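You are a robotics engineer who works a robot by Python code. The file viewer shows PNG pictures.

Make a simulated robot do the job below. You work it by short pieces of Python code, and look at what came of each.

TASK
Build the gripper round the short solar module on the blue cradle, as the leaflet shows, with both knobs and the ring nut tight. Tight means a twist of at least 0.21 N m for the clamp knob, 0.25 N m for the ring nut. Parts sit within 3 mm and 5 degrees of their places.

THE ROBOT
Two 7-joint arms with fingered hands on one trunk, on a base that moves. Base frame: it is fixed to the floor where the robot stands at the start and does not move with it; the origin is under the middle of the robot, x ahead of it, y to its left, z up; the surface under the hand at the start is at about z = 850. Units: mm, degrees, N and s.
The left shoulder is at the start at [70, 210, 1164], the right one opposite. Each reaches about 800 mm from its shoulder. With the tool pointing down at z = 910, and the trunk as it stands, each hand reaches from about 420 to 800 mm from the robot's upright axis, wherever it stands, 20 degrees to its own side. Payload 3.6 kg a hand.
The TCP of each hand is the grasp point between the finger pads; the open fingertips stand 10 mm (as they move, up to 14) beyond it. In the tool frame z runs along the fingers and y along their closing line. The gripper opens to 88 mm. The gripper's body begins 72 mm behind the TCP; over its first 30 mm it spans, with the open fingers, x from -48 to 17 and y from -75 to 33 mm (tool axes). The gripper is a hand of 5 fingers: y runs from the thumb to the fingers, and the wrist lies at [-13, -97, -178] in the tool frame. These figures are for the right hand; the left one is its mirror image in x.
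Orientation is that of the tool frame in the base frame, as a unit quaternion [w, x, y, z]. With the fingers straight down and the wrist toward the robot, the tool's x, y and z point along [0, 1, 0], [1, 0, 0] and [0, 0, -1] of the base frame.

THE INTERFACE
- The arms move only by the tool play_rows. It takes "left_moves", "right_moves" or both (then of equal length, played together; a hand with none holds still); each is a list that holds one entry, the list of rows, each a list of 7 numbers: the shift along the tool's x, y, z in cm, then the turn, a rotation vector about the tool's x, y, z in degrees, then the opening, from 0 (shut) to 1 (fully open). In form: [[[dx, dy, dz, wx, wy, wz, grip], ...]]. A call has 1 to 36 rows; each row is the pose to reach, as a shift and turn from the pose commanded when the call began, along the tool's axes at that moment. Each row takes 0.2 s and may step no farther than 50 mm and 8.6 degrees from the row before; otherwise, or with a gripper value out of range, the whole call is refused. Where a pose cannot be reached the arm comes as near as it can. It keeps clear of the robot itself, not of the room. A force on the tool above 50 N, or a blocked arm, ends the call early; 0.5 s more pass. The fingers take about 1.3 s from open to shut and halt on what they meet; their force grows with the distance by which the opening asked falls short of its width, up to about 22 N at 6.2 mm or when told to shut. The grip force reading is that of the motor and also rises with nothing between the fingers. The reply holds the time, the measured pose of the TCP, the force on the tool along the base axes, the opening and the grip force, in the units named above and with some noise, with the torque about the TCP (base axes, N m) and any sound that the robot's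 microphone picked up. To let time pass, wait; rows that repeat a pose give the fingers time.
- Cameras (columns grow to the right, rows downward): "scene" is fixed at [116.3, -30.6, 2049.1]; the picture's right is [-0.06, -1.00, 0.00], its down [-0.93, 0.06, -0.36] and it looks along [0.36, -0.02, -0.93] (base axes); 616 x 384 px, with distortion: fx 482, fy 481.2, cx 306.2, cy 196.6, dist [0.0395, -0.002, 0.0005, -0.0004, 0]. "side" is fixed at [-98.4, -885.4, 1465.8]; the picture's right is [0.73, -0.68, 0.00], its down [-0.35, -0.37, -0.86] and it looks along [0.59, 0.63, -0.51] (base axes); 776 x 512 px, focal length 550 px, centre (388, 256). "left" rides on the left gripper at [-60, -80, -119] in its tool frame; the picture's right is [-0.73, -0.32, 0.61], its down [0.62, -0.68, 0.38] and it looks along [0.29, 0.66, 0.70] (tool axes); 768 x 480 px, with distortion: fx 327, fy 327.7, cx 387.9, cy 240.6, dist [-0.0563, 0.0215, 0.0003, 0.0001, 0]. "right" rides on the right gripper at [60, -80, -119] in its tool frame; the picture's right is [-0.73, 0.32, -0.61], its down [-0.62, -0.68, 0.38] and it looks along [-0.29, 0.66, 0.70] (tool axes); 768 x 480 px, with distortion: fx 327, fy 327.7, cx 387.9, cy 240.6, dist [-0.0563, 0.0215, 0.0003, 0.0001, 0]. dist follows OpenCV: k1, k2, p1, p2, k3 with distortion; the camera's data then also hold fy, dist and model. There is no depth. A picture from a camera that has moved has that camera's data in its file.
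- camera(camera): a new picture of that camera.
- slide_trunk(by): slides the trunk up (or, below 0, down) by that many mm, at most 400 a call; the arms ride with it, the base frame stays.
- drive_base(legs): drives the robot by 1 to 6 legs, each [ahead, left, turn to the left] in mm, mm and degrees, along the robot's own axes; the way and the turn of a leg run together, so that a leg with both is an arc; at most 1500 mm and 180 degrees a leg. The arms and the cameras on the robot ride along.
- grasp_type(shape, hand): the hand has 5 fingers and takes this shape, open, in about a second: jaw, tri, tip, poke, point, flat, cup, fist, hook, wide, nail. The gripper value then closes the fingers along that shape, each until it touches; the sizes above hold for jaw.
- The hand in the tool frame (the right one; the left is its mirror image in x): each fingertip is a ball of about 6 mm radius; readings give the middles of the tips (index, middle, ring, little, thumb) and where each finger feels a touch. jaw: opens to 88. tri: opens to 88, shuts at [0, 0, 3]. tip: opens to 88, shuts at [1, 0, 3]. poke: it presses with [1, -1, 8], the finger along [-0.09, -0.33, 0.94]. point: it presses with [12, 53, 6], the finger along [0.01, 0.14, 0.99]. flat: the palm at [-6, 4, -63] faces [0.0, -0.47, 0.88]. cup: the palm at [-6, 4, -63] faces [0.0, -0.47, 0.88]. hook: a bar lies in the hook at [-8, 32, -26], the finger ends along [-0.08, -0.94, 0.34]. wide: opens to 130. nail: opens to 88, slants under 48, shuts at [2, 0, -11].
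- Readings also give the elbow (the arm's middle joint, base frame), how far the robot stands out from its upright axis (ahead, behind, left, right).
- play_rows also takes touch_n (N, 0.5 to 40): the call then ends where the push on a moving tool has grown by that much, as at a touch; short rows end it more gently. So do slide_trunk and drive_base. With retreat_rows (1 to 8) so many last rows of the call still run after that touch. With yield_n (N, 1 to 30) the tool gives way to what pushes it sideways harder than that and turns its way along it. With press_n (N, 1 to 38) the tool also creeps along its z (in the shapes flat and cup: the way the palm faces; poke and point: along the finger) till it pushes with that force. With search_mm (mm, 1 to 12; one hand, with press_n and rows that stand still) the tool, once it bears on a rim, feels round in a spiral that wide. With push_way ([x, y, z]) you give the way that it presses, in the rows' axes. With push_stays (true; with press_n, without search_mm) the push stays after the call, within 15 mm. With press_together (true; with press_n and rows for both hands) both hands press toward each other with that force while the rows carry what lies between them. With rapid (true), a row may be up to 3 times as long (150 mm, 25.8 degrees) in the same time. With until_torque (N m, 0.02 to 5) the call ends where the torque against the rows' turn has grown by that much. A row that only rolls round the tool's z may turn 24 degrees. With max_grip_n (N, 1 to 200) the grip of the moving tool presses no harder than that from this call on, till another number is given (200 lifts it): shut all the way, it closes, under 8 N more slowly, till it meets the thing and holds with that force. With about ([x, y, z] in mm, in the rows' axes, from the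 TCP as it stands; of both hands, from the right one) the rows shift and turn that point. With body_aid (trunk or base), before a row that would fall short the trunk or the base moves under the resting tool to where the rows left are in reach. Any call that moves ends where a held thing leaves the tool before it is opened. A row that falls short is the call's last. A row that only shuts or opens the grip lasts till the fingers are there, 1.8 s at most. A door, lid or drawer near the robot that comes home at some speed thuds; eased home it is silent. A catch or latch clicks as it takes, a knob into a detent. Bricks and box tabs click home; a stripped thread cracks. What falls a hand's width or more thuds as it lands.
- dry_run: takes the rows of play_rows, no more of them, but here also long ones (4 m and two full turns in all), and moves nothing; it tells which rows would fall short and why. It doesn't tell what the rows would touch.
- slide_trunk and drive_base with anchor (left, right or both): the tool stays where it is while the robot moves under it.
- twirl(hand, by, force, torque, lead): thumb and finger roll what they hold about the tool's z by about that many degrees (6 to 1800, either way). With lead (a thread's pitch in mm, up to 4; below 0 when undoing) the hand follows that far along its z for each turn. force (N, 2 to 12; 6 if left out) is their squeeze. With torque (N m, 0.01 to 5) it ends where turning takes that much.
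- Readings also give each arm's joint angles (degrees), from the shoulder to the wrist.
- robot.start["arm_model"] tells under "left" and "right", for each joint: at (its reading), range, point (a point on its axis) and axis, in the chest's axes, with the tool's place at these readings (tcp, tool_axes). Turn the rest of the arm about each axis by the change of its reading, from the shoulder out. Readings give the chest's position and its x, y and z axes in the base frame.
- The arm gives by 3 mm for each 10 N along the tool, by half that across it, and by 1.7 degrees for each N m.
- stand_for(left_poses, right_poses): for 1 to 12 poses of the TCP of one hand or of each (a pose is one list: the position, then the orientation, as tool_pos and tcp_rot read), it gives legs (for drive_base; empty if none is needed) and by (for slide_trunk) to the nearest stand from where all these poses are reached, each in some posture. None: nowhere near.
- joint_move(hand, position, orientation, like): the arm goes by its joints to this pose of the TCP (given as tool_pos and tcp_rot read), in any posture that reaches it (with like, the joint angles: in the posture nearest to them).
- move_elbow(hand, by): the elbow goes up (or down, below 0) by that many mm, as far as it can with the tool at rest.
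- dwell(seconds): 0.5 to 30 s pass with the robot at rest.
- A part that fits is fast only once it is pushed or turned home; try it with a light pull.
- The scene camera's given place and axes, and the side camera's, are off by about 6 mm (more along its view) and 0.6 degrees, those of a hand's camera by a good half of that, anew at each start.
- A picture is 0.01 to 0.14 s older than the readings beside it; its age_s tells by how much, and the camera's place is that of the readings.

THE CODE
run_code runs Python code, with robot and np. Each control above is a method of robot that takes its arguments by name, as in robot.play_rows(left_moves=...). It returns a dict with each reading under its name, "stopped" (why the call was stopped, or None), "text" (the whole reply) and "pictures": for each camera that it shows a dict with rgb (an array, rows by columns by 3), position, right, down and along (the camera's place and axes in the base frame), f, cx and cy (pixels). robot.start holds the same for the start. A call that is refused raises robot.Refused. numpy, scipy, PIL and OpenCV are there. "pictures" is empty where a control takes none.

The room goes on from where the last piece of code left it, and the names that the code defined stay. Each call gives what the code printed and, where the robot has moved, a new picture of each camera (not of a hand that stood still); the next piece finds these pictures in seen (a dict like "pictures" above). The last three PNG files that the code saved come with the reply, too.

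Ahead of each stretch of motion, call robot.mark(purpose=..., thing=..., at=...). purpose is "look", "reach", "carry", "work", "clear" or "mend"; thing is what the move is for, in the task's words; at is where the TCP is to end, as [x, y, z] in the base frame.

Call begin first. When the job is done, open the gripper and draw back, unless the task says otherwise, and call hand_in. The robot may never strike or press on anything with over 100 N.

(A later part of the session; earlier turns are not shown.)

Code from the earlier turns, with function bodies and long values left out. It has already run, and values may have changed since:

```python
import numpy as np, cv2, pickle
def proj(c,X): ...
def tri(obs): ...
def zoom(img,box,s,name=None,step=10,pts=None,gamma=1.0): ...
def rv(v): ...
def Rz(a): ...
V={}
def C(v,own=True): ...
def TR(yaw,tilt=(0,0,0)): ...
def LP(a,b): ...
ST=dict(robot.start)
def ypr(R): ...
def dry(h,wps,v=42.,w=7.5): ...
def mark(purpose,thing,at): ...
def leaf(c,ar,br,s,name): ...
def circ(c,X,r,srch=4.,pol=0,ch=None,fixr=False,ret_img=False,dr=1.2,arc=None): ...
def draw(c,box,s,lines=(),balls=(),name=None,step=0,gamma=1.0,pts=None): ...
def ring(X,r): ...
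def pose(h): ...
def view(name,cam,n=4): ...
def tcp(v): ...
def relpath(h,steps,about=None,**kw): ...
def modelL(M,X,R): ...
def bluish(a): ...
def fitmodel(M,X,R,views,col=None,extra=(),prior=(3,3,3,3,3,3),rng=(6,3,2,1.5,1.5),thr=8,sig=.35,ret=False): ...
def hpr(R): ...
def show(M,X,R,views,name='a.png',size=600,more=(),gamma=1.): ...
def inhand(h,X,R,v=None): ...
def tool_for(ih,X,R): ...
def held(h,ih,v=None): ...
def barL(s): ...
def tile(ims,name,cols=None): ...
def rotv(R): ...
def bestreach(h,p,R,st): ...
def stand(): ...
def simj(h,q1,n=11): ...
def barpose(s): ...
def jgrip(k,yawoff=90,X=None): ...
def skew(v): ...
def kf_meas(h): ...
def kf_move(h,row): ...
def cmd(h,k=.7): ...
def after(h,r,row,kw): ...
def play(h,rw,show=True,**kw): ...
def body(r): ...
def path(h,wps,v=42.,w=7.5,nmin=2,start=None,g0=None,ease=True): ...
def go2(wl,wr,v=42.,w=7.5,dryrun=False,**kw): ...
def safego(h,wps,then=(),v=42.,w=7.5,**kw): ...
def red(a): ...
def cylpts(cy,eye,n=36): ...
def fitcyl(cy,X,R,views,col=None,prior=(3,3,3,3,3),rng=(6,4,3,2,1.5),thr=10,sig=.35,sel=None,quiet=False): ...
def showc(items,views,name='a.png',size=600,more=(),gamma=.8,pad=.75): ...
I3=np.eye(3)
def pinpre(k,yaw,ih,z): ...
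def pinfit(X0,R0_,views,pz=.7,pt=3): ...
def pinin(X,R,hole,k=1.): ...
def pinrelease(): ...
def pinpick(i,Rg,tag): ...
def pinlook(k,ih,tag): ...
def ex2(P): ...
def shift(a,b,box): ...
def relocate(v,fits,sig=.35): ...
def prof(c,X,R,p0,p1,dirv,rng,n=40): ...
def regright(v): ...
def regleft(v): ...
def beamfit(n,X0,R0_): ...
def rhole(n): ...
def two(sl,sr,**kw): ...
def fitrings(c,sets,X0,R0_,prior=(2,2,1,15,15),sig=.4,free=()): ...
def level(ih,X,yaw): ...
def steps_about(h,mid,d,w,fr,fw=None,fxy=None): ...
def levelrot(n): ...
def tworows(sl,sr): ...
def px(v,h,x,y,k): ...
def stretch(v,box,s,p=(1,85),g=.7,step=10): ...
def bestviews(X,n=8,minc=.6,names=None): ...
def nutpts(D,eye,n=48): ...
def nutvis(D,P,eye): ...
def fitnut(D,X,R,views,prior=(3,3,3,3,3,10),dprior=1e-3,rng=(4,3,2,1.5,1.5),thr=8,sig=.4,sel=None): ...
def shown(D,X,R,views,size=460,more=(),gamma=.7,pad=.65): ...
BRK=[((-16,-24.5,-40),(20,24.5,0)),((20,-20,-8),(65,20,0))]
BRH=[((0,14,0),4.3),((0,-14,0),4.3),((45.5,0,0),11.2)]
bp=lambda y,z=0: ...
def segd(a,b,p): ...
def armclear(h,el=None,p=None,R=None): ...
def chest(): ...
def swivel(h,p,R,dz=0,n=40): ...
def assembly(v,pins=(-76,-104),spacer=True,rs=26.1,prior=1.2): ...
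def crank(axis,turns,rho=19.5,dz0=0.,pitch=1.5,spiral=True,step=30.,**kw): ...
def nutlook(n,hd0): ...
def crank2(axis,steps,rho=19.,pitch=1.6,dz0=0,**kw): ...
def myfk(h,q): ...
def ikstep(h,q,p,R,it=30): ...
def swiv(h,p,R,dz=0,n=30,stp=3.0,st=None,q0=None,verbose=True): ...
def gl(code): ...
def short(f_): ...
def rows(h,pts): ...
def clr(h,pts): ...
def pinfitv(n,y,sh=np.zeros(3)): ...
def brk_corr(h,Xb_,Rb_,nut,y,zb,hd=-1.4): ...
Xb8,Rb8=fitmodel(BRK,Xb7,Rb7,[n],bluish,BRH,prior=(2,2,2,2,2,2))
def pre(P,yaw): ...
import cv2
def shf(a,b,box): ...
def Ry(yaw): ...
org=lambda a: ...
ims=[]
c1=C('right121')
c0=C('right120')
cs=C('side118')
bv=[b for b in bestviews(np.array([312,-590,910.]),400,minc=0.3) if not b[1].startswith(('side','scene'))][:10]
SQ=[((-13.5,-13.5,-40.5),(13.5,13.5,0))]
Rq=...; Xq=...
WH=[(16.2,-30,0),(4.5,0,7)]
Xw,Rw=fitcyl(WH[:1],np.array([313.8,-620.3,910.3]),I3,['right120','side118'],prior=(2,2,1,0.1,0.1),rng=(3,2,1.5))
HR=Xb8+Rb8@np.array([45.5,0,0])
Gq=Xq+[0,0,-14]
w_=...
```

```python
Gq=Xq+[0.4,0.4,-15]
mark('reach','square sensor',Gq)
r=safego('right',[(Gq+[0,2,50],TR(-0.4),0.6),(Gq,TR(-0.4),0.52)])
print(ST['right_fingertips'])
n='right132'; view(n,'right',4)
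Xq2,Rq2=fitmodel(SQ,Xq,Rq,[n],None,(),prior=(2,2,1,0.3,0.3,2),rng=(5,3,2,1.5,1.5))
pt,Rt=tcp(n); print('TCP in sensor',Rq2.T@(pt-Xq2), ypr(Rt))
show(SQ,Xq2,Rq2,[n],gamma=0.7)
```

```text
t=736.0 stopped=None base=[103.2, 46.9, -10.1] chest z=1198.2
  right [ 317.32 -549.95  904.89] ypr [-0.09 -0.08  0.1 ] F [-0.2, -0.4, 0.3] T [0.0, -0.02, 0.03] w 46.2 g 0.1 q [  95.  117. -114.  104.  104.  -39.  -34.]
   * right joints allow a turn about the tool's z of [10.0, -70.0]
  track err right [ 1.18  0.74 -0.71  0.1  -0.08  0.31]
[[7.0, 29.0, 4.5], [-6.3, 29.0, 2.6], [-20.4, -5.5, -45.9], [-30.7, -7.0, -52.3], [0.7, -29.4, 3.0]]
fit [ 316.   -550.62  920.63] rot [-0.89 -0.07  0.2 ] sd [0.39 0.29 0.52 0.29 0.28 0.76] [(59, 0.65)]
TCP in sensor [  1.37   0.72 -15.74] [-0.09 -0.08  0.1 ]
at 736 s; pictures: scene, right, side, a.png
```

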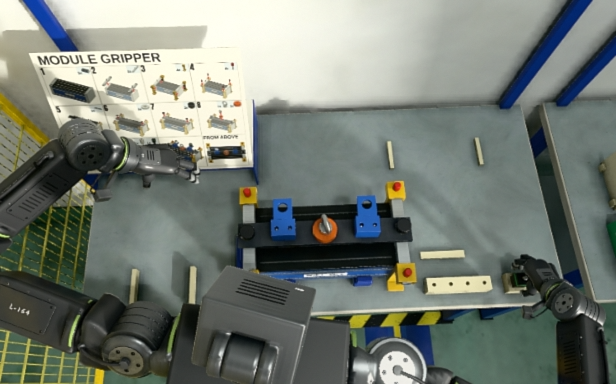

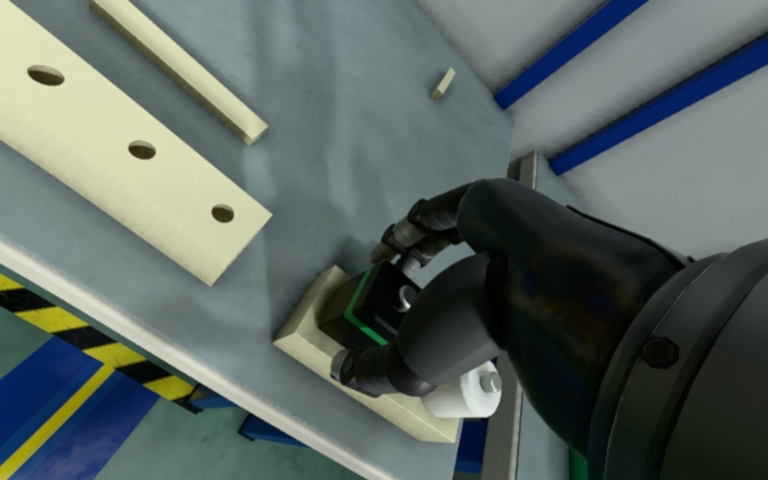

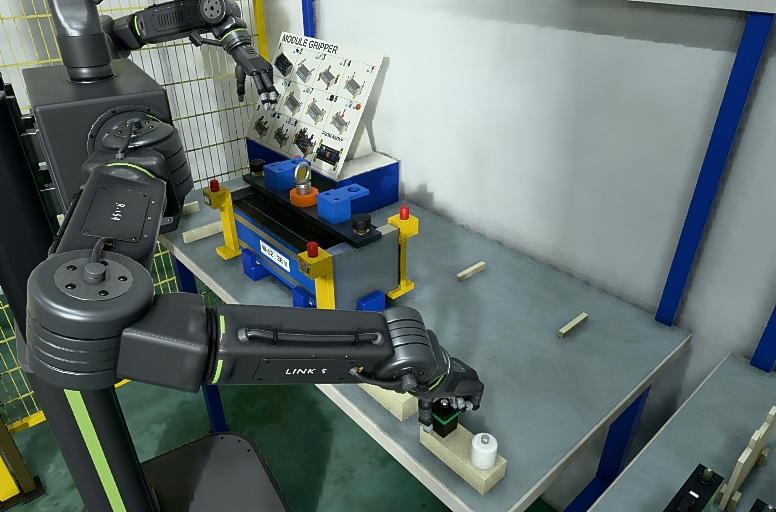

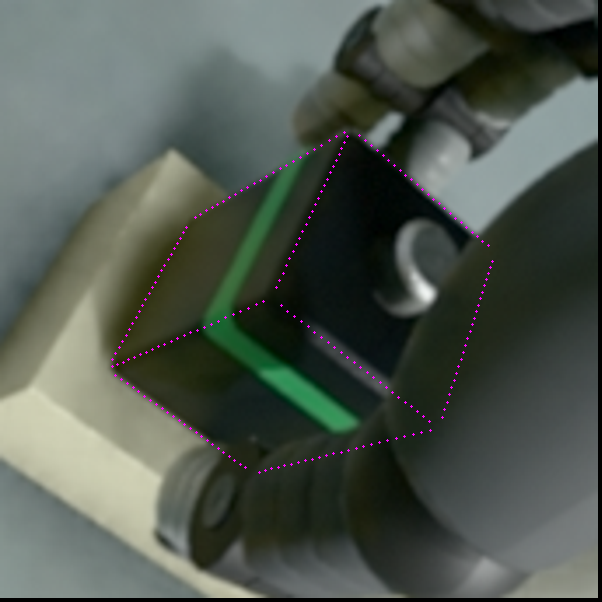

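```python
d=np.array([-1.1,-0.9,0])
r=relpath('right',[(d,(0,0,-0.6),0.4),(d,(0,0,-0.6),0.0),(d,(0,0,-0.6),0.0)],max_grip_n=10)
print(ST['right_touch'],ST['right_width'],ST['right_fingertips'])
assert 20<ST['right_width']<30
mark('carry','square sensor',HR+[0,0,25])
r=relpath('right',[((0,0,z),(0,0,0)) for z in (4,10,18,27,37,46)],touch_n=6)
n='right133'; view(n,'right',4); view('side133','side',3)
a=zoom(V[n]['rgb'],(260,230,460,430),4,gamma=0.6); b=zoom(V['side133']['rgb'],(400,340,500,440),8,gamma=0.8)
tile([a,b],'a.png',2)
```

```text
t=738.1 stopped=None base=[103.2, 46.9, -10.1] chest z=1197.2
  right [ 314.69 -550.7   905.04] ypr [-0.92  0.01  0.22] F [1.7, 1.0, 0.2] T [-0.02, -0.01, -0.05] w 22.9 g 10.2 q [  95.  117. -113.  104.  104.  -39.  -33.]
   * right_mean force [0.65, 0.11, -0.05]
   * right_touch [[8.1, 13.9, 4.8], [-6.6, 13.3, 2.6], None, None, [0.7, -15.8, 1.6]]
   * right joints allow a turn about the tool's z of [10.0, -70.0]
  track err right [-1.3   0.43 -0.19  0.17  0.05 -0.08]
[[8.1, 13.9, 4.8], [-6.6, 13.3, 2.6], None, None, [0.7, -15.8, 1.6]] 22.9 [[7.9, 17.8, 4.1], [-7.2, 17.6, 3.2], [-20.4, -6.1, -52.4], [-29.9, -7.1, -57.5], [-0.4, -19.1, 1.8]]
t=740.4 stopped=None base=[103.2, 46.9, -10.1] chest z=1197.2
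  right [ 314.27 -551.91  951.16] ypr [-0.95  0.11  0.17] F [-0.3, -0.2, -1.1] T [0.0, -0.01, 0.04] w 22.9 g 9.8 q [  93.  119. -104.  106.  103.  -46.  -30.]
   * right_touch [[7.6, 14.2, 3.8], [-7.5, 13.9, 2.2], None, None, [0.8, -15.2, 2.4]]
   * right joints allow a turn about the tool's z of [90.0, -60.0]
  track err right [-0.95 -1.06  0.01  0.05  0.14 -0.08]
at 740 s; pictures: scene, right, side, a.png
```

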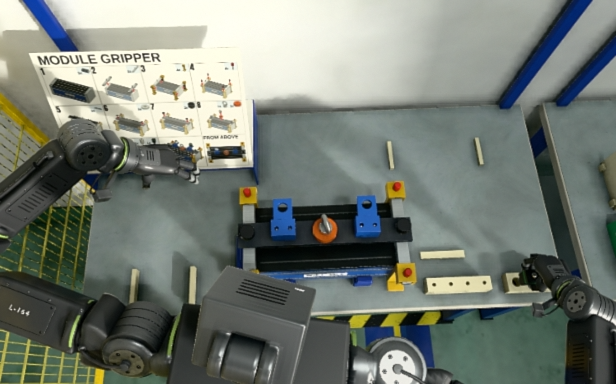

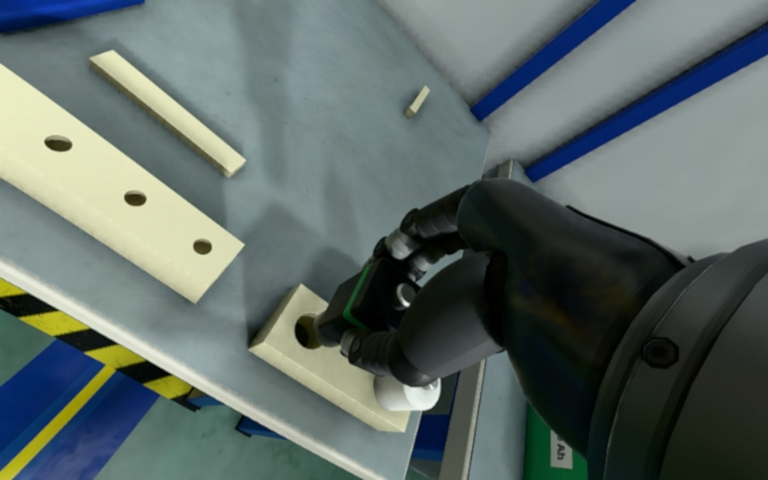

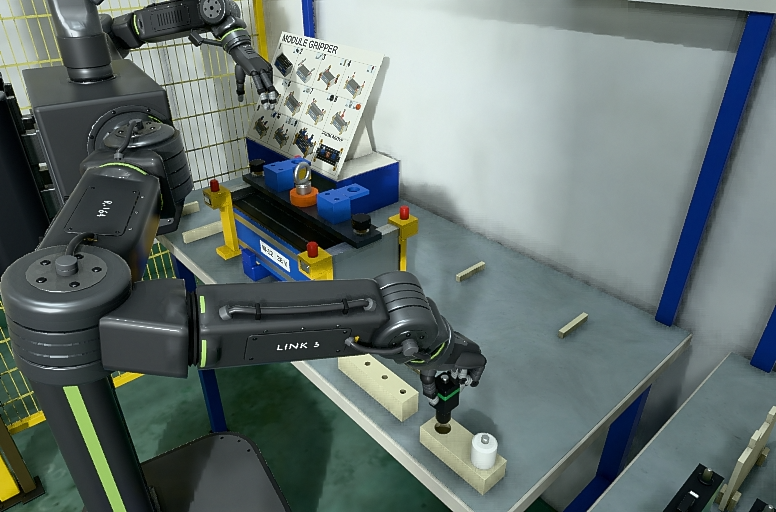

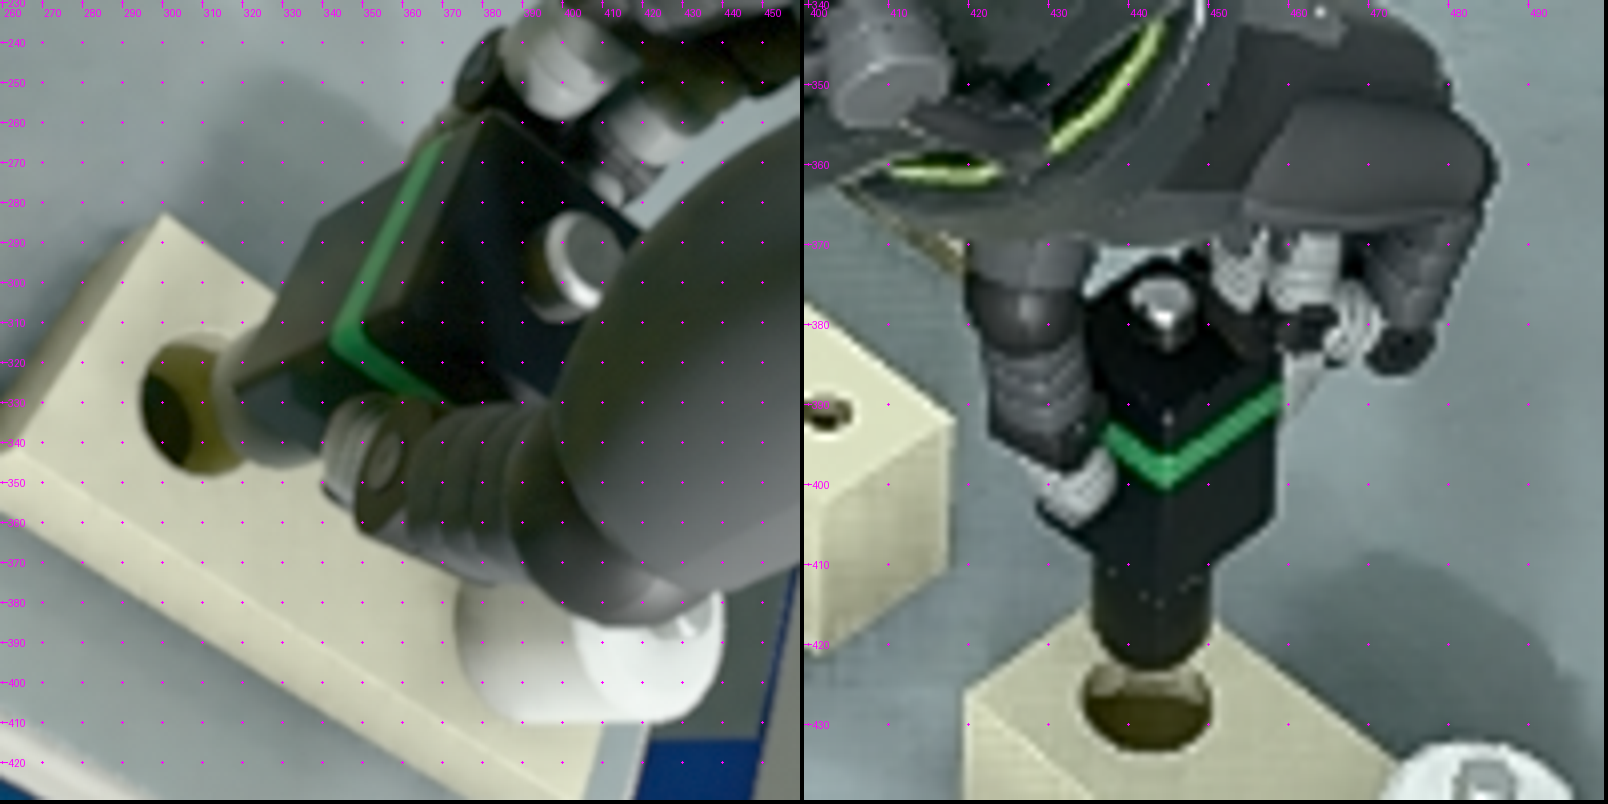

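```python
Xq3,Rq3=fitmodel(SQ,Xq2+[-1,-1,46],Rq2,['right133','side133'],None,(),prior=(2,2,2,2,2,2),rng=(4,3,2,1.5,1.5))
Xq3b,Rq3b=fitmodel(SQ,Xq3,Rq3,['right133'],None,(),prior=(1,1,1,2,2,2),rng=(3,2,1.5,1.5))
ims=[]
for n,box,s in (('right133',(290,240,440,370),5),('side133',(420,365,470,440),9)):
    L=modelL(SQ,Xq3,Rq3)+[ring(Xq3+Rq3@np.array([0,0,z]),r_) for z,r_ in ((-40.5,10.3),(-66,10.3),(-72,8.3))]
    ims.append(draw(C(n),box,s,lines=L,gamma=0.5))
    ims.append(zoom(V[n]['rgb'],box,s,gamma=0.45))
tile(ims,'a.png',2)
print(circ(C('right133'),np.array([315.7,-551.1,880.1]),11.0)[:3])
```

```text
fit [ 313.45 -551.06  966.2 ] rot [-1.84 -2.1   1.15] sd [0.36 0.18 0.29 0.38 0.75 0.54] [(54, 0.32), (80, 0.28)]
fit [ 313.66 -550.91  966.59] rot [-1.83 -2.21  1.84] sd [0.6  0.33 0.66 0.4  0.84 0.61] [(57, 0.3)]
(array([ 315.79, -552.08,  880.1 ]), np.float64(11.171176098963075), np.float64(0.13596480820880122))
at 740 s; pictures: a.png
```

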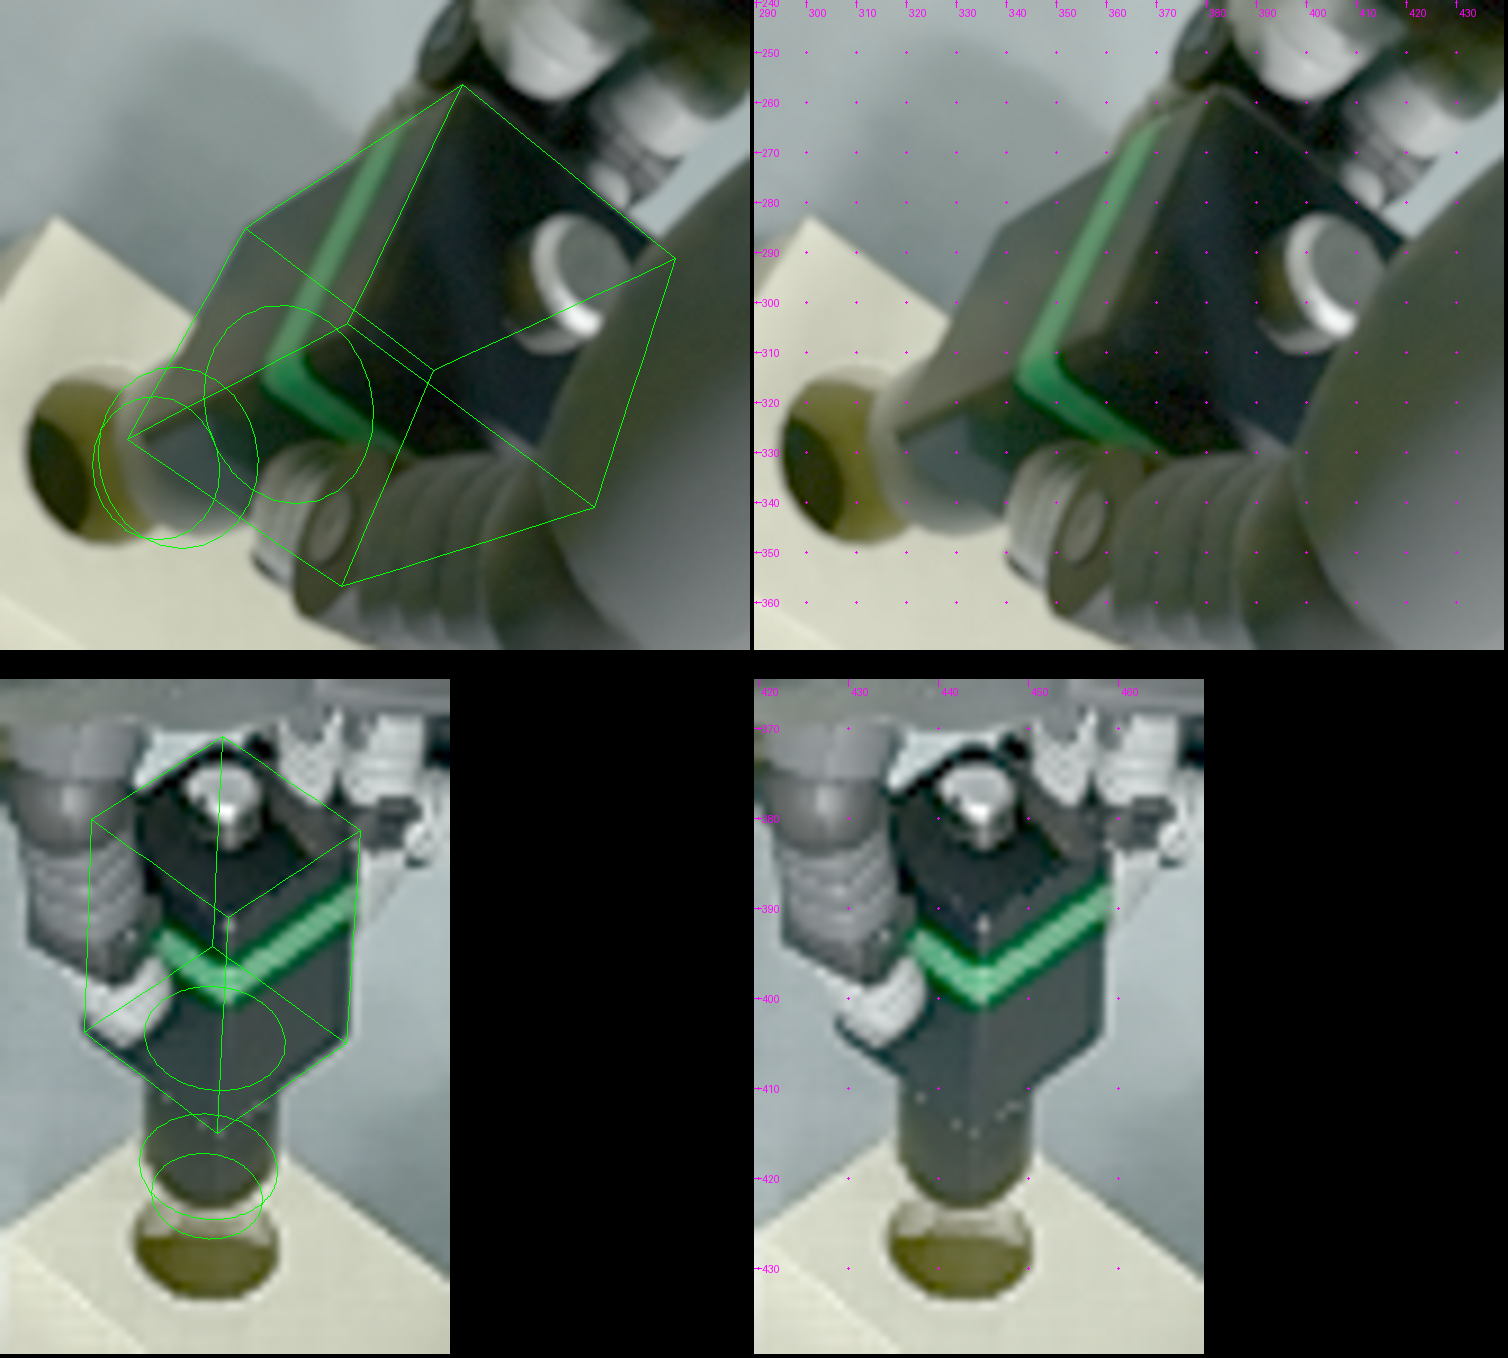

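```python
print(BRH)
from scipy.ndimage import map_coordinates, gaussian_filter
from scipy.optimize import least_squares
def senspts(kind,par,eye):
    # model points with 3D tangents, in the sensor frame; eye in the sensor frame
    rn,L=par[:2]; P=[];T=[];tag=[]
    def seg(a,b,n,t):
        a=np.array(a,float);b=np.array(b,float)
        for f in np.linspace(0.12,0.88,n): P.append(a+(b-a)*f);T.append((b-a)/np.linalg.norm(b-a));tag.append(t)
    def rim(r,z,t,side=0,n=60):
        for a in np.linspace(0,2*np.pi,n,endpoint=False):
            u=np.array([np.cos(a),np.sin(a),0]); q=u*r+[0,0,z]
            fac=u@(eye-q)/np.linalg.norm(eye-q)
            if side==0 or fac*side>0.03: P.append(q);T.append([-u[1],u[0],0]);tag.append(t)
    def sil(r,z0,z1,n,t):
        d=np.hypot(*eye[:2])
        if d>r*1.05:
            a0=np.arctan2(eye[1],eye[0])
            for s in (1,-1):
                a=a0+s*np.arccos(r/d); seg((r*np.cos(a),r*np.sin(a),z0),(r*np.cos(a),r*np.sin(a),z1),n,t)
    if kind=='sq':
        h,H=13.4,40.3; cs=[(h,h),(-h,h),(-h,-h),(h,-h)]; ns=[(0,1),(-1,0),(0,-1),(1,0)]
        vis=[np.dot(ns[i],eye[:2])>h for i in range(4)]
        for i in range(4):
            a,b=cs[i],cs[(i+1)%4]
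            if vis[i]: seg((*a,-H),(*b,-H),9,'b')
            else: seg((*a,0),(*b,0),9,'t')
            if vis[i]!=vis[i-1]: seg((*a,-14),(*a,-H),8,'v')
        rim(4.5,7.0,'c',-1,30)
    else:
        rb,H=par[2],par[3]
        rim(rb,-H,'b',1); rim(rb,-par[4],'t',-1); sil(rb,-par[4],-H,9,'v'); rim(4.5,7.0,'c',-1,30)
    rim(rn,-H-L,'n',1); sil(rn,-H-3,-H-L,8,'n')
    P=np.array(P);T=np.array(T,float);tag=np.array(tag)
    # hide nose points behind the body
    keep=np.ones(len(P),bool)
    for i in np.where(tag=='n')[0]:
        for zz in np.linspace(-H,0,12):
            q=P[i]+(eye-P[i])*(zz-P[i][2])/(eye[2]-P[i][2])
            if (max(abs(q[0]),abs(q[1]))<14.6 if kind=='sq' else np.hypot(q[0],q[1])<par[2]+1.2): keep[i]=False
    return P[keep],T[keep],tag[keep]
def handmask(n,uv):
    if not n.startswith('right'): return np.zeros(len(uv),bool)
    poly=np.array(HM,np.float32)
    return np.array([cv2.pointPolygonTest(poly,(float(u),float(v)),False)>=0 for u,v in uv])
HM=[(337,345),(343,329),(360,326),(388,330),(399,318),(412,294),(432,268),(470,248),(520,248),(520,400),(400,400),(350,372),(338,356)]
def fitsens(kind,par,X,R,views,prior=(2,2,2,3,3,3),pp=(1e-3,)*5,rng=(4,2.5,1.5,1.5),thr=5,sig=0.4,mask=None):
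    par=np.array(par,float); x=np.zeros(6+len(par)); pr=np.r_[prior,pp[:len(par)]]
    def ps(x): return X+x[:3], rv(x[3:6])@R, par+x[6:]
    for rg in rng:
        Xc,Rc,pc=ps(x); data=[]
        for n in views:
            c=C(n); eye=Rc.T@(np.array(c['position'])-Xc)
            P,T,tag=senspts(kind,pc,eye)
            uv=proj(c,Xc+P@Rc.T); t=proj(c,Xc+(P+0.3*T)@Rc.T)-uv; t/=np.linalg.norm(t,axis=1)[:,None]+1e-9; nr=np.c_[-t[:,1],t[:,0]]
            im=gaussian_filter(255*(V[n]['rgb'].astype(float)/255)**0.6,(0.6,0.6,0))
            s=np.arange(-rg,rg+0.01,0.25); pts=uv[:,None]+nr[:,None]*s[None,:,None]
            def smp(q): return np.stack([map_coordinates(im[...,k],[q[...,1],q[...,0]],order=1,mode='nearest') for k in range(3)],-1)
            g=np.linalg.norm(smp(pts+0.5*nr[:,None])-smp(pts-0.5*nr[:,None]),axis=-1)
            k=np.argmax(g*np.exp(-0.5*(s/(1.5*rg))**2),1); ok=(g[np.arange(len(k)),k]>thr)&(k>0)&(k<len(s)-1)&~handmask(n,uv)
            if mask is not None: ok&=mask(n,uv,tag)
            data.append((c,eye,ok,uv+nr*s[k][:,None],nr,tag,P,pc.copy()))
        def f(x):
            Xc,Rc,pc=ps(x); o=[]
            for c,eye,ok,e,nr,tag,P,p0 in data:
                Q=P.copy(); m=tag=='n'; H0=40.3 if kind=='sq' else p0[3]
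                Q[m,:2]*=pc[0]/p0[0]; Q[m,2]-=(pc[1]-p0[1])*(np.abs(P[m,2]+H0+p0[1])<1e-6)
                if kind!='sq':
                    b=np.isin(tag,['b','t','v']); Q[b,:2]*=pc[2]/p0[2]; Q[(tag=='b')|m,2]-=pc[3]-p0[3]; Q[tag=='t',2]-=pc[4]-p0[4]
                r=((proj(c,Xc+Q@Rc.T)-e)*nr).sum(1)[ok]/sig
                o.append(np.sign(r)*np.sqrt(np.log1p(r**2))*0.8)
            return np.concatenate(o+[x/pr])
        sol=least_squares(f,x); x=sol.x
    Xc,Rc,pc=ps(x); sd=np.sqrt(np.diag(np.linalg.inv(sol.jac.T@sol.jac)))
    print('sens',Xc,hpr(Rc),'par',pc,'sd',sd,[int(d[2].sum()) for d in data])
    return Xc,Rc,pc
def showsens(kind,par,X,R,views,size=560,gamma=0.5,extra=()):
    ims=[]
    for n in views:
        c=C(n); P,T,tag=senspts(kind,par,R.T@(np.array(c['position'])-X)); uv=proj(c,X+P@R.T)
        m=(uv.min(0)+uv.max(0))/2; h=int((uv.max(0)-uv.min(0)).max()*0.8); box=(int(m[0])-h,int(m[1])-h,int(m[0])+h,int(m[1])+h); s=max(1,int(round(size/2/h)))
        im=draw(c,box,s,lines=list(extra),gamma=gamma)
        from PIL import ImageDraw
        dr=ImageDraw.Draw(im)
        for u in uv:
            q=(u-box[:2]+0.5)*s; dr.ellipse([q[0]-1,q[1]-1,q[0]+1,q[1]+1],fill=(255,0,255))
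        ims.append(im)
    return ims
Xq4,Rq4,parq=fitsens('sq',(10.2,23),Xq3,Rq3,['right133','side133'],pp=(1,3))
tile(showsens('sq',parq,Xq4,Rq4,['right133','side133']),'a.png',2)
Xq4b,Rq4b,_=fitsens('sq',parq,Xq4,Rq4,['right133'],prior=(2,2,0.7,3,3,3))
```

```text
[((0, 14, 0), 4.3), ((0, -14, 0), 4.3), ((45.5, 0, 0), 11.2)]
sens [ 313.31 -551.06  966.22] [-1.13 -2.2   0.62] par [ 9.74 23.44] sd [0.16 0.16 0.18 0.2  0.21 0.68 0.13 0.39] [61, 94]
sens [ 313.41 -551.39  966.6 ] [-0.64 -1.79  0.7 ] par [ 9.74 23.44] sd [0.46 0.35 0.55 0.25 0.27 0.92 0.   0.  ] [59]
at 740 s; pictures: a.png
```

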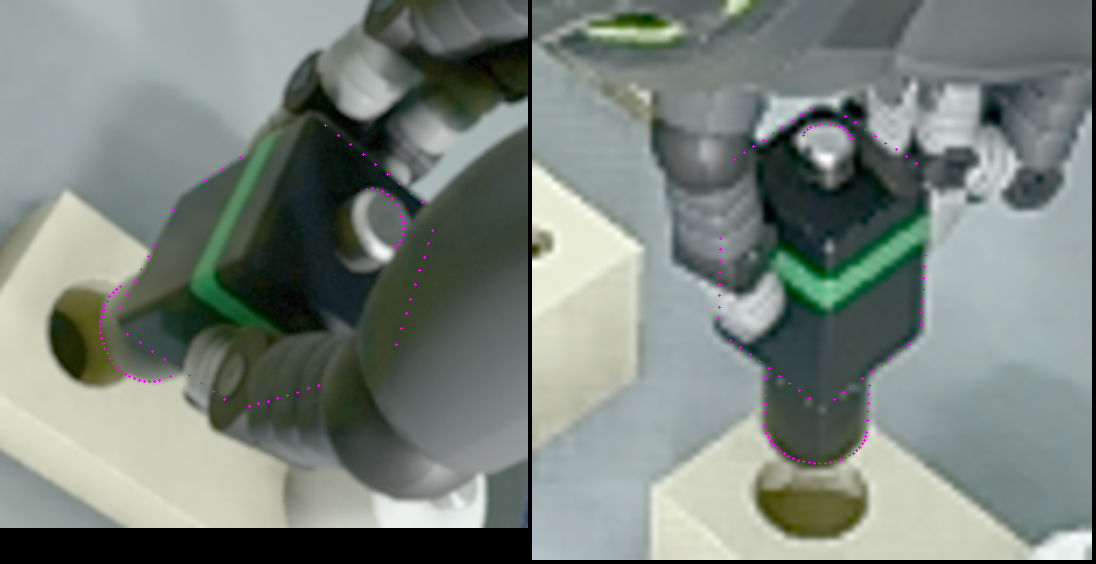

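```python
ihq=inhand('right',Xq4,Rq4,'right133')
HRp=np.array([425.3,-92.8,1067.7])+Rz(-1.4)@np.array([0.3,-90,0])+Rz(-2.6)@np.array([45.5,0,0]); print(HRp)
Pq,RqT=tool_for(ihq,HRp+[0,0,40.3+23.5+12],Rz(90-2.2)); print(Pq,ypr(RqT))
p,R=pose('right')
w_=[(p+[8,10,45],TR(3)),(np.array([372,-470,1085.]),TR(27)),(np.array([440,-315,1140.]),TR(62)),(Pq+[-4,-25,8],Rz(-6)@RqT),(Pq,RqT)]
mark('carry','square sensor',Pq-[0,0,35.5])
r=safego('right',w_,then=[(Pq-[0,0,38],RqT)])
n='right134'; view(n,'right',4); view('side134','side',3); view('left134','left',3)
Xh,Rh=held('right',ihq,n); print('expected',Xh,hpr(Rh))
Xq5,Rq5,_=fitsens('sq',parq,Xh,Rh,[n],prior=(1,1,0.5,1.5,1.5,1.5))
Xb9,Rb9=fitmodel(BRK,Xb8+[-0.7,1.2,0],Rb8,[n],bluish,BRH,prior=(3,3,1.0,0.3,0.3,1))
ims=showsens('sq',parq,Xq5,Rq5,[n,'side134'],extra=modelL(BRK,Xb9,Rb9)+[ring(Xb9+Rb9@np.array([45.5,0,0]),11.2)],size=800)
tile(ims,'a.png',2)
```

```text
[ 468.85 -184.84 1067.7 ]
[ 469.15 -183.73 1128.44] [87.99 -0.47  2.38]
t=744.0 stopped=None base=[103.2, 46.9, -10.1] chest z=1201.4
  right [ 469.9  -180.04 1129.14] ypr [88.02 -0.23  2.06] F [0.9, 1.1, -1.7] T [0.03, -0.03, 0.02] w 22.8 g 9.8 q [102.  61. -85. 113. 129. -76. -44.]
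   * right_touch [[7.1, 12.7, 2.8], [-6.7, 13.9, 2.4], None, None, [-0.1, -15.6, 3.2]]
   * right joints allow a turn about the tool's z of [190.0, -30.0]
  track err right [ 0.76  3.39  1.21 -0.25 -0.28  0.02]
expected [ 469.53 -181.08 1144.21] [87.83 -0.26 -0.31]
sens [ 470.79 -181.57 1144.54] [88.05 -0.06  1.15] par [ 9.74 23.44] sd [0.25 0.34 0.39 0.21 0.22 0.69 0.   0.  ] [65]
fit [ 423.37 -184.   1068.25] rot [-2.43 -0.   -0.06] sd [0.06 0.14 0.33 0.2  0.22 0.15] [(179, 0.25)]
at 744 s; pictures: scene, right, side, a.png
```

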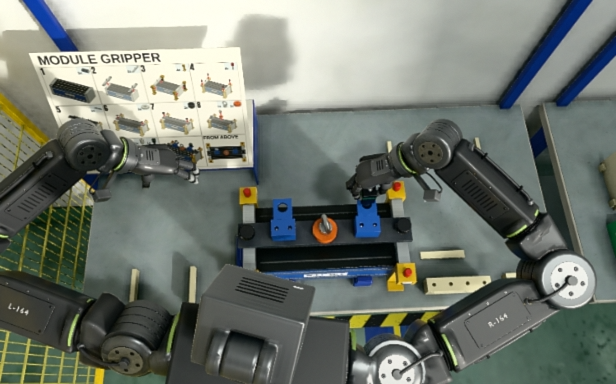

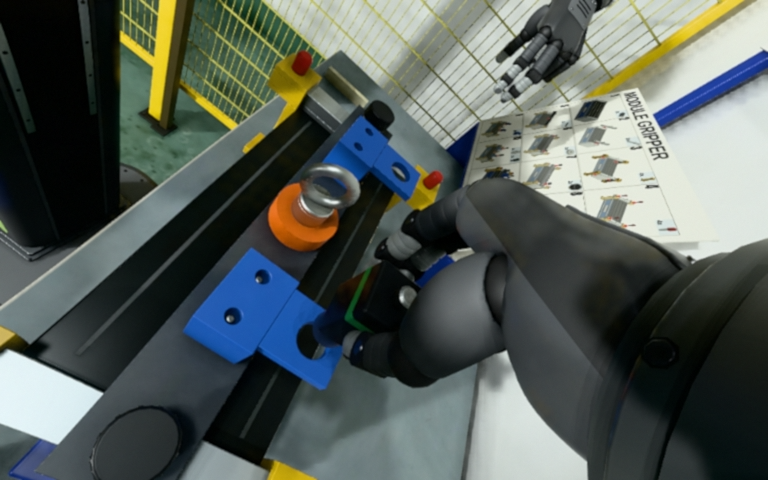

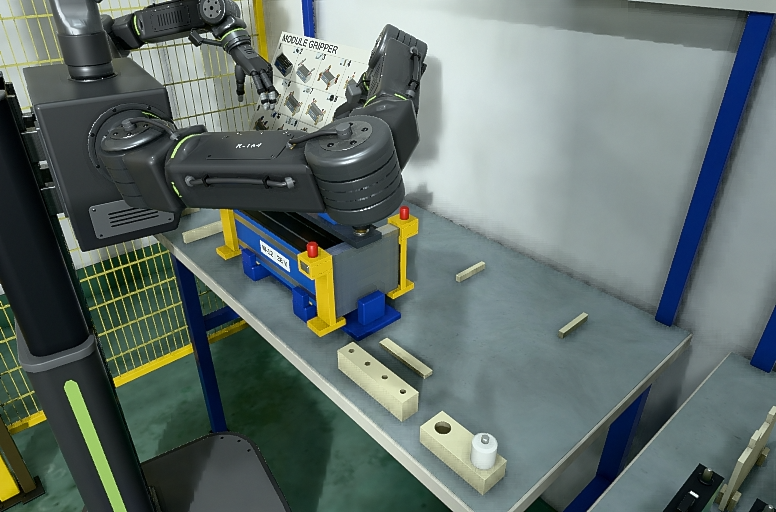

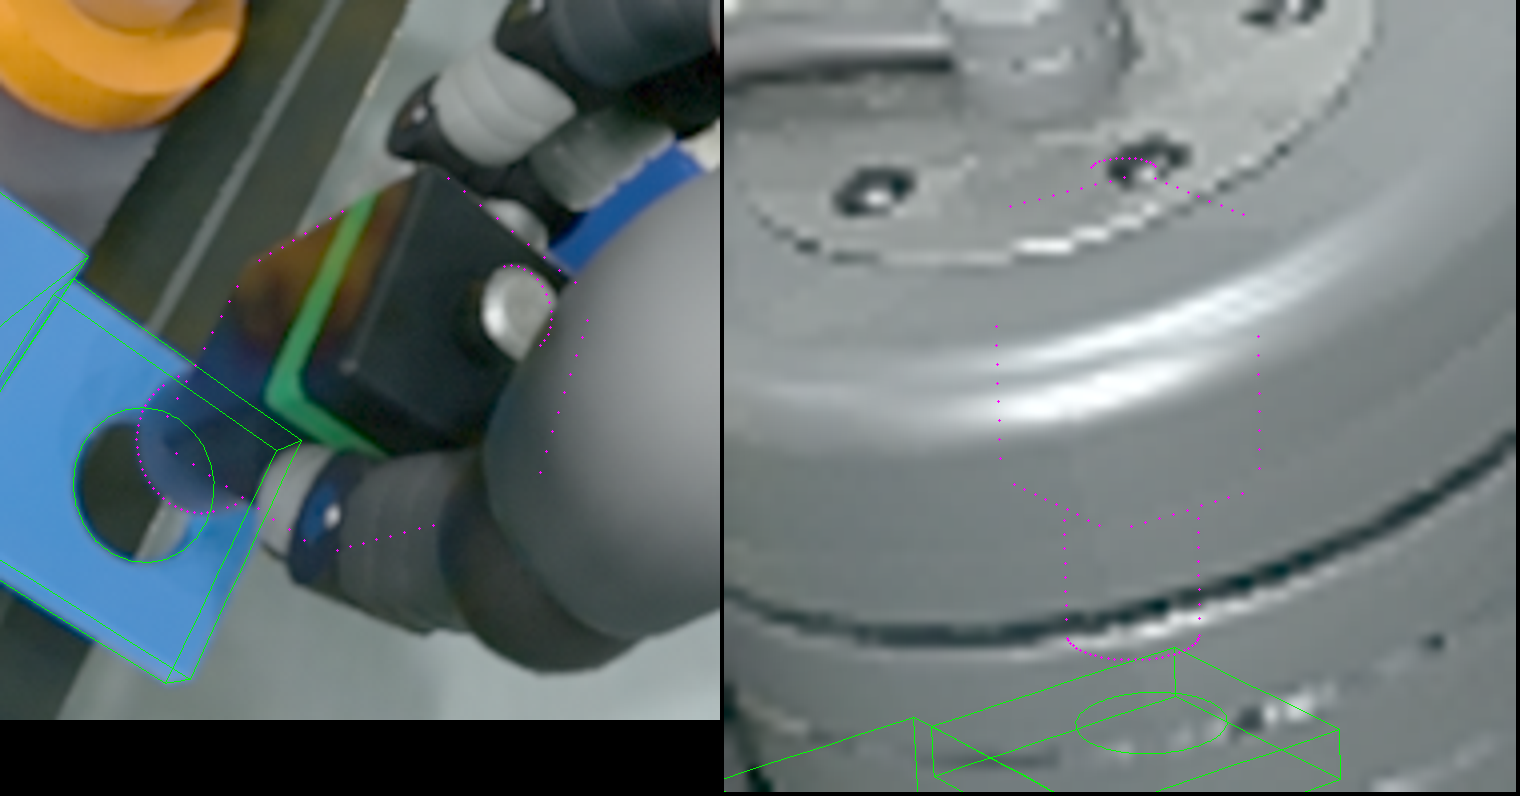

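```python
def sens_corr(Xs_,Rs_,Ltot,Xb_,Rb_,above,hd=None):
    tip=Xs_+Rs_@np.array([0,0,-Ltot]); hole=Xb_+Rb_@np.array([45.5,0,0])
    if hd is None: w=np.degrees(np.cross(Rs_[:,2],[0,0,1.]))
    else: w=rotv(Rz(hd)@Rs_.T)
    return tip,hole+[0,0,above]-tip,w
tip,d,w=sens_corr(Xq5,Rq5,63.7,Xb9,Rb9,3.5,90-2.0); print(tip,d,w)
mid=tip-tcp('right134')[0]+pose('right')[0]
r=relpath('right',steps_about('right',mid,d,w*[0.7,0.7,1],[0.35,0.7,1,1],fxy=[0.6,1,1,1]),touch_n=3)
n='right135'; view(n,'right',4)
Xh,Rh=held('right',inhand('right',Xq5,Rq5,'right134'),n)
Xq6,Rq6,_=fitsens('sq',parq,Xh,Rh,[n],prior=(1,1,0.5,1.5,1.5,1.5))
Xb10,Rb10=fitmodel(BRK,Xb9,Rb9,[n],bluish,BRH,prior=(3,3,1.0,0.3,0.3,1))
print(sens_corr(Xq6,Rq6,63.7,Xb10,Rb10,0,88))
ims=showsens('sq',parq,Xq6,Rq6,[n],extra=[ring(Xb10+Rb10@np.array([45.5,0,0]),11.2)],size=900)
tile(ims,'a.png',1)
```

```text
[ 469.51 -181.64 1080.85] [-0.68 -4.29 -9.06] [ 0.06 -1.15 -0.05]
t=745.4 stopped=None base=[103.2, 46.9, -10.1] chest z=1201.4
  right [ 467.2  -184.49 1120.22] ypr [88.   -0.27  1.65] F [0.3, -0.4, -1.3] T [-0.03, -0.01, -0.01] w 22.2 g 10.3 q [101.  63. -85. 114. 128. -76. -46.]
   * right_touch [[7.8, 13.0, 3.8], [-7.1, 13.9, 2.7], None, None, [0.8, -15.4, 3.1]]
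   * right joints allow a turn about the tool's z of [190.0, -40.0]
  track err right [-0.56  2.2   1.06 -0.19  0.2   0.04]
sens [ 467.66 -186.03 1135.81] [88.07 -1.04  1.68] par [ 9.74 23.44] sd [0.25 0.31 0.38 0.21 0.22 0.68 0.   0.  ] [65]
fit [ 422.99 -182.91 1068.04] rot [-2.45 -0.07  0.06] sd [0.06 0.15 0.33 0.2  0.21 0.14] [(184, 0.25)]
(array([ 465.8 , -187.18, 1072.14]), array([ 2.65,  2.33, -4.14]), array([ 1.04, -1.68, -0.07]))
at 745 s; pictures: scene, right, side, a.png
```

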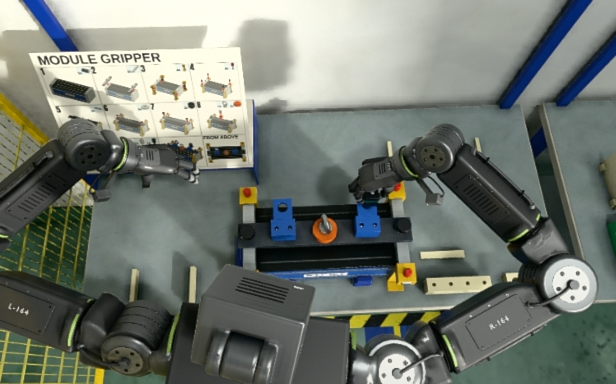

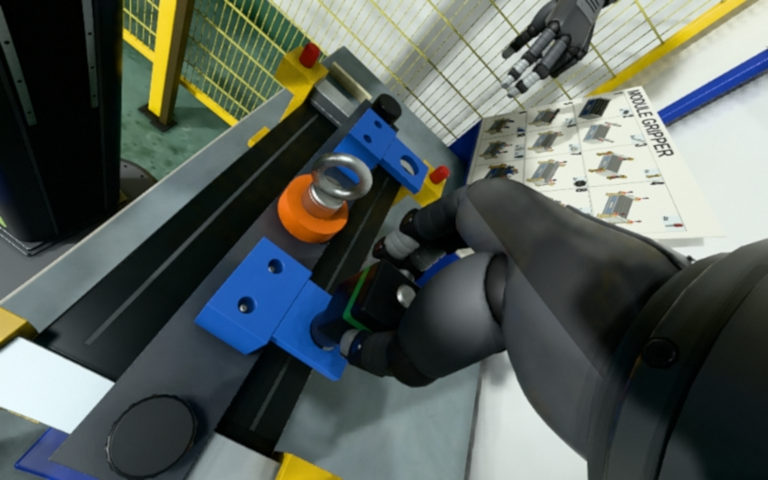

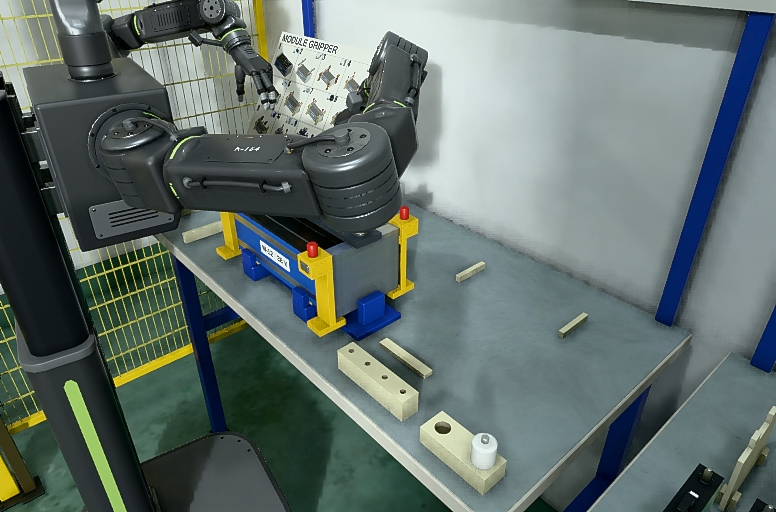

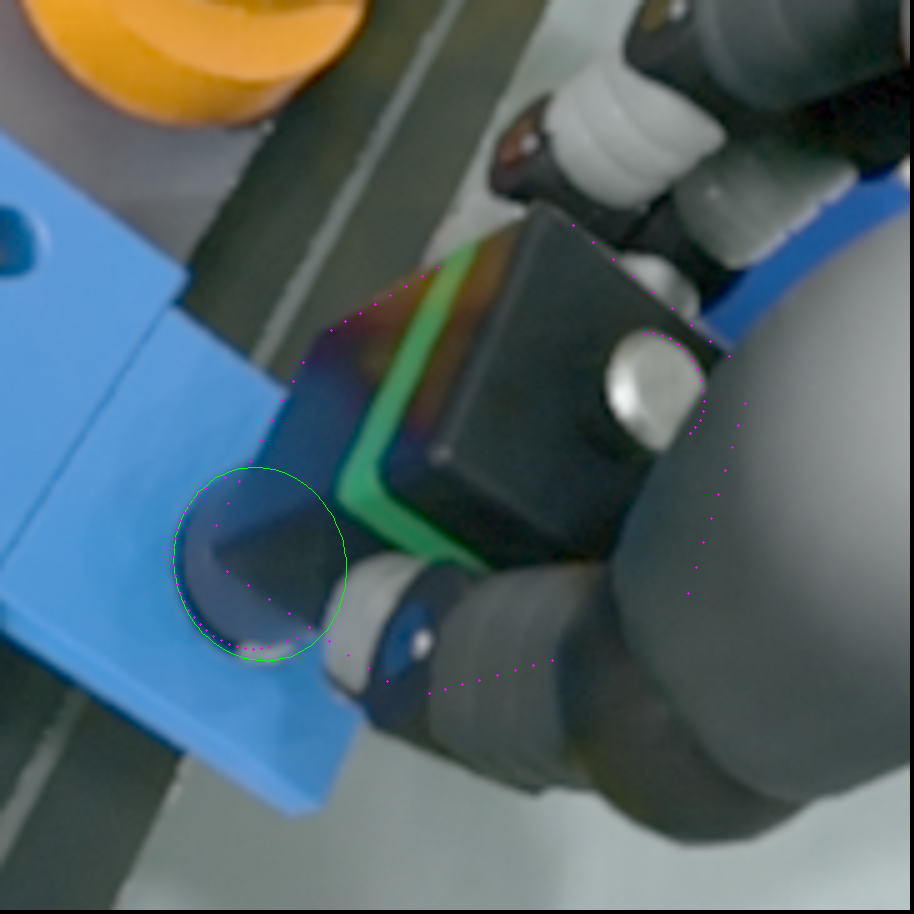

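```python
ims=[]
ihq5=inhand('right',Xq5,Rq5,'right134')
for n in ('right133','right134','right135'):
    c=C(n); Xh,Rh=held('right',ihq5,n)
    L=[[Xh+Rh@np.array([9.74*np.cos(a),9.74*np.sin(a),-63.7]) for a in np.linspace(0,2*np.pi,40)]]
    ims.append(draw(c,(300,295,360,355),10,lines=[np.array(l) for l in L],gamma=0.5))
for n in ('right133','right134','right135'):
    ims.append(stretch(n,(300,295,360,355),10,p=(1,70),g=0.7))
tile(ims,'a.png',3)
a=V['right134']['rgb'].astype(float); b=V['right135']['rgb'].astype(float); a0=V['right133']['rgb'].astype(float)
for box in ((338,300,362,330),(392,280,416,308),(352,262,380,292)):
    print(shf(a0,a,box),shf(a,b,box))
```

```text
(array([2.18, 4.42], dtype=float32), 0.677) (array([-2.01, -1.67], dtype=float32), 0.961)
(array([-1.69, -4.12], dtype=float32), 0.566) (array([-1.83, -1.  ], dtype=float32), 0.988)
(array([ 7.49, -2.12], dtype=float32), 0.828) (array([-0.19, -1.25], dtype=float32), 0.843)
at 745 s; pictures: a.png
```

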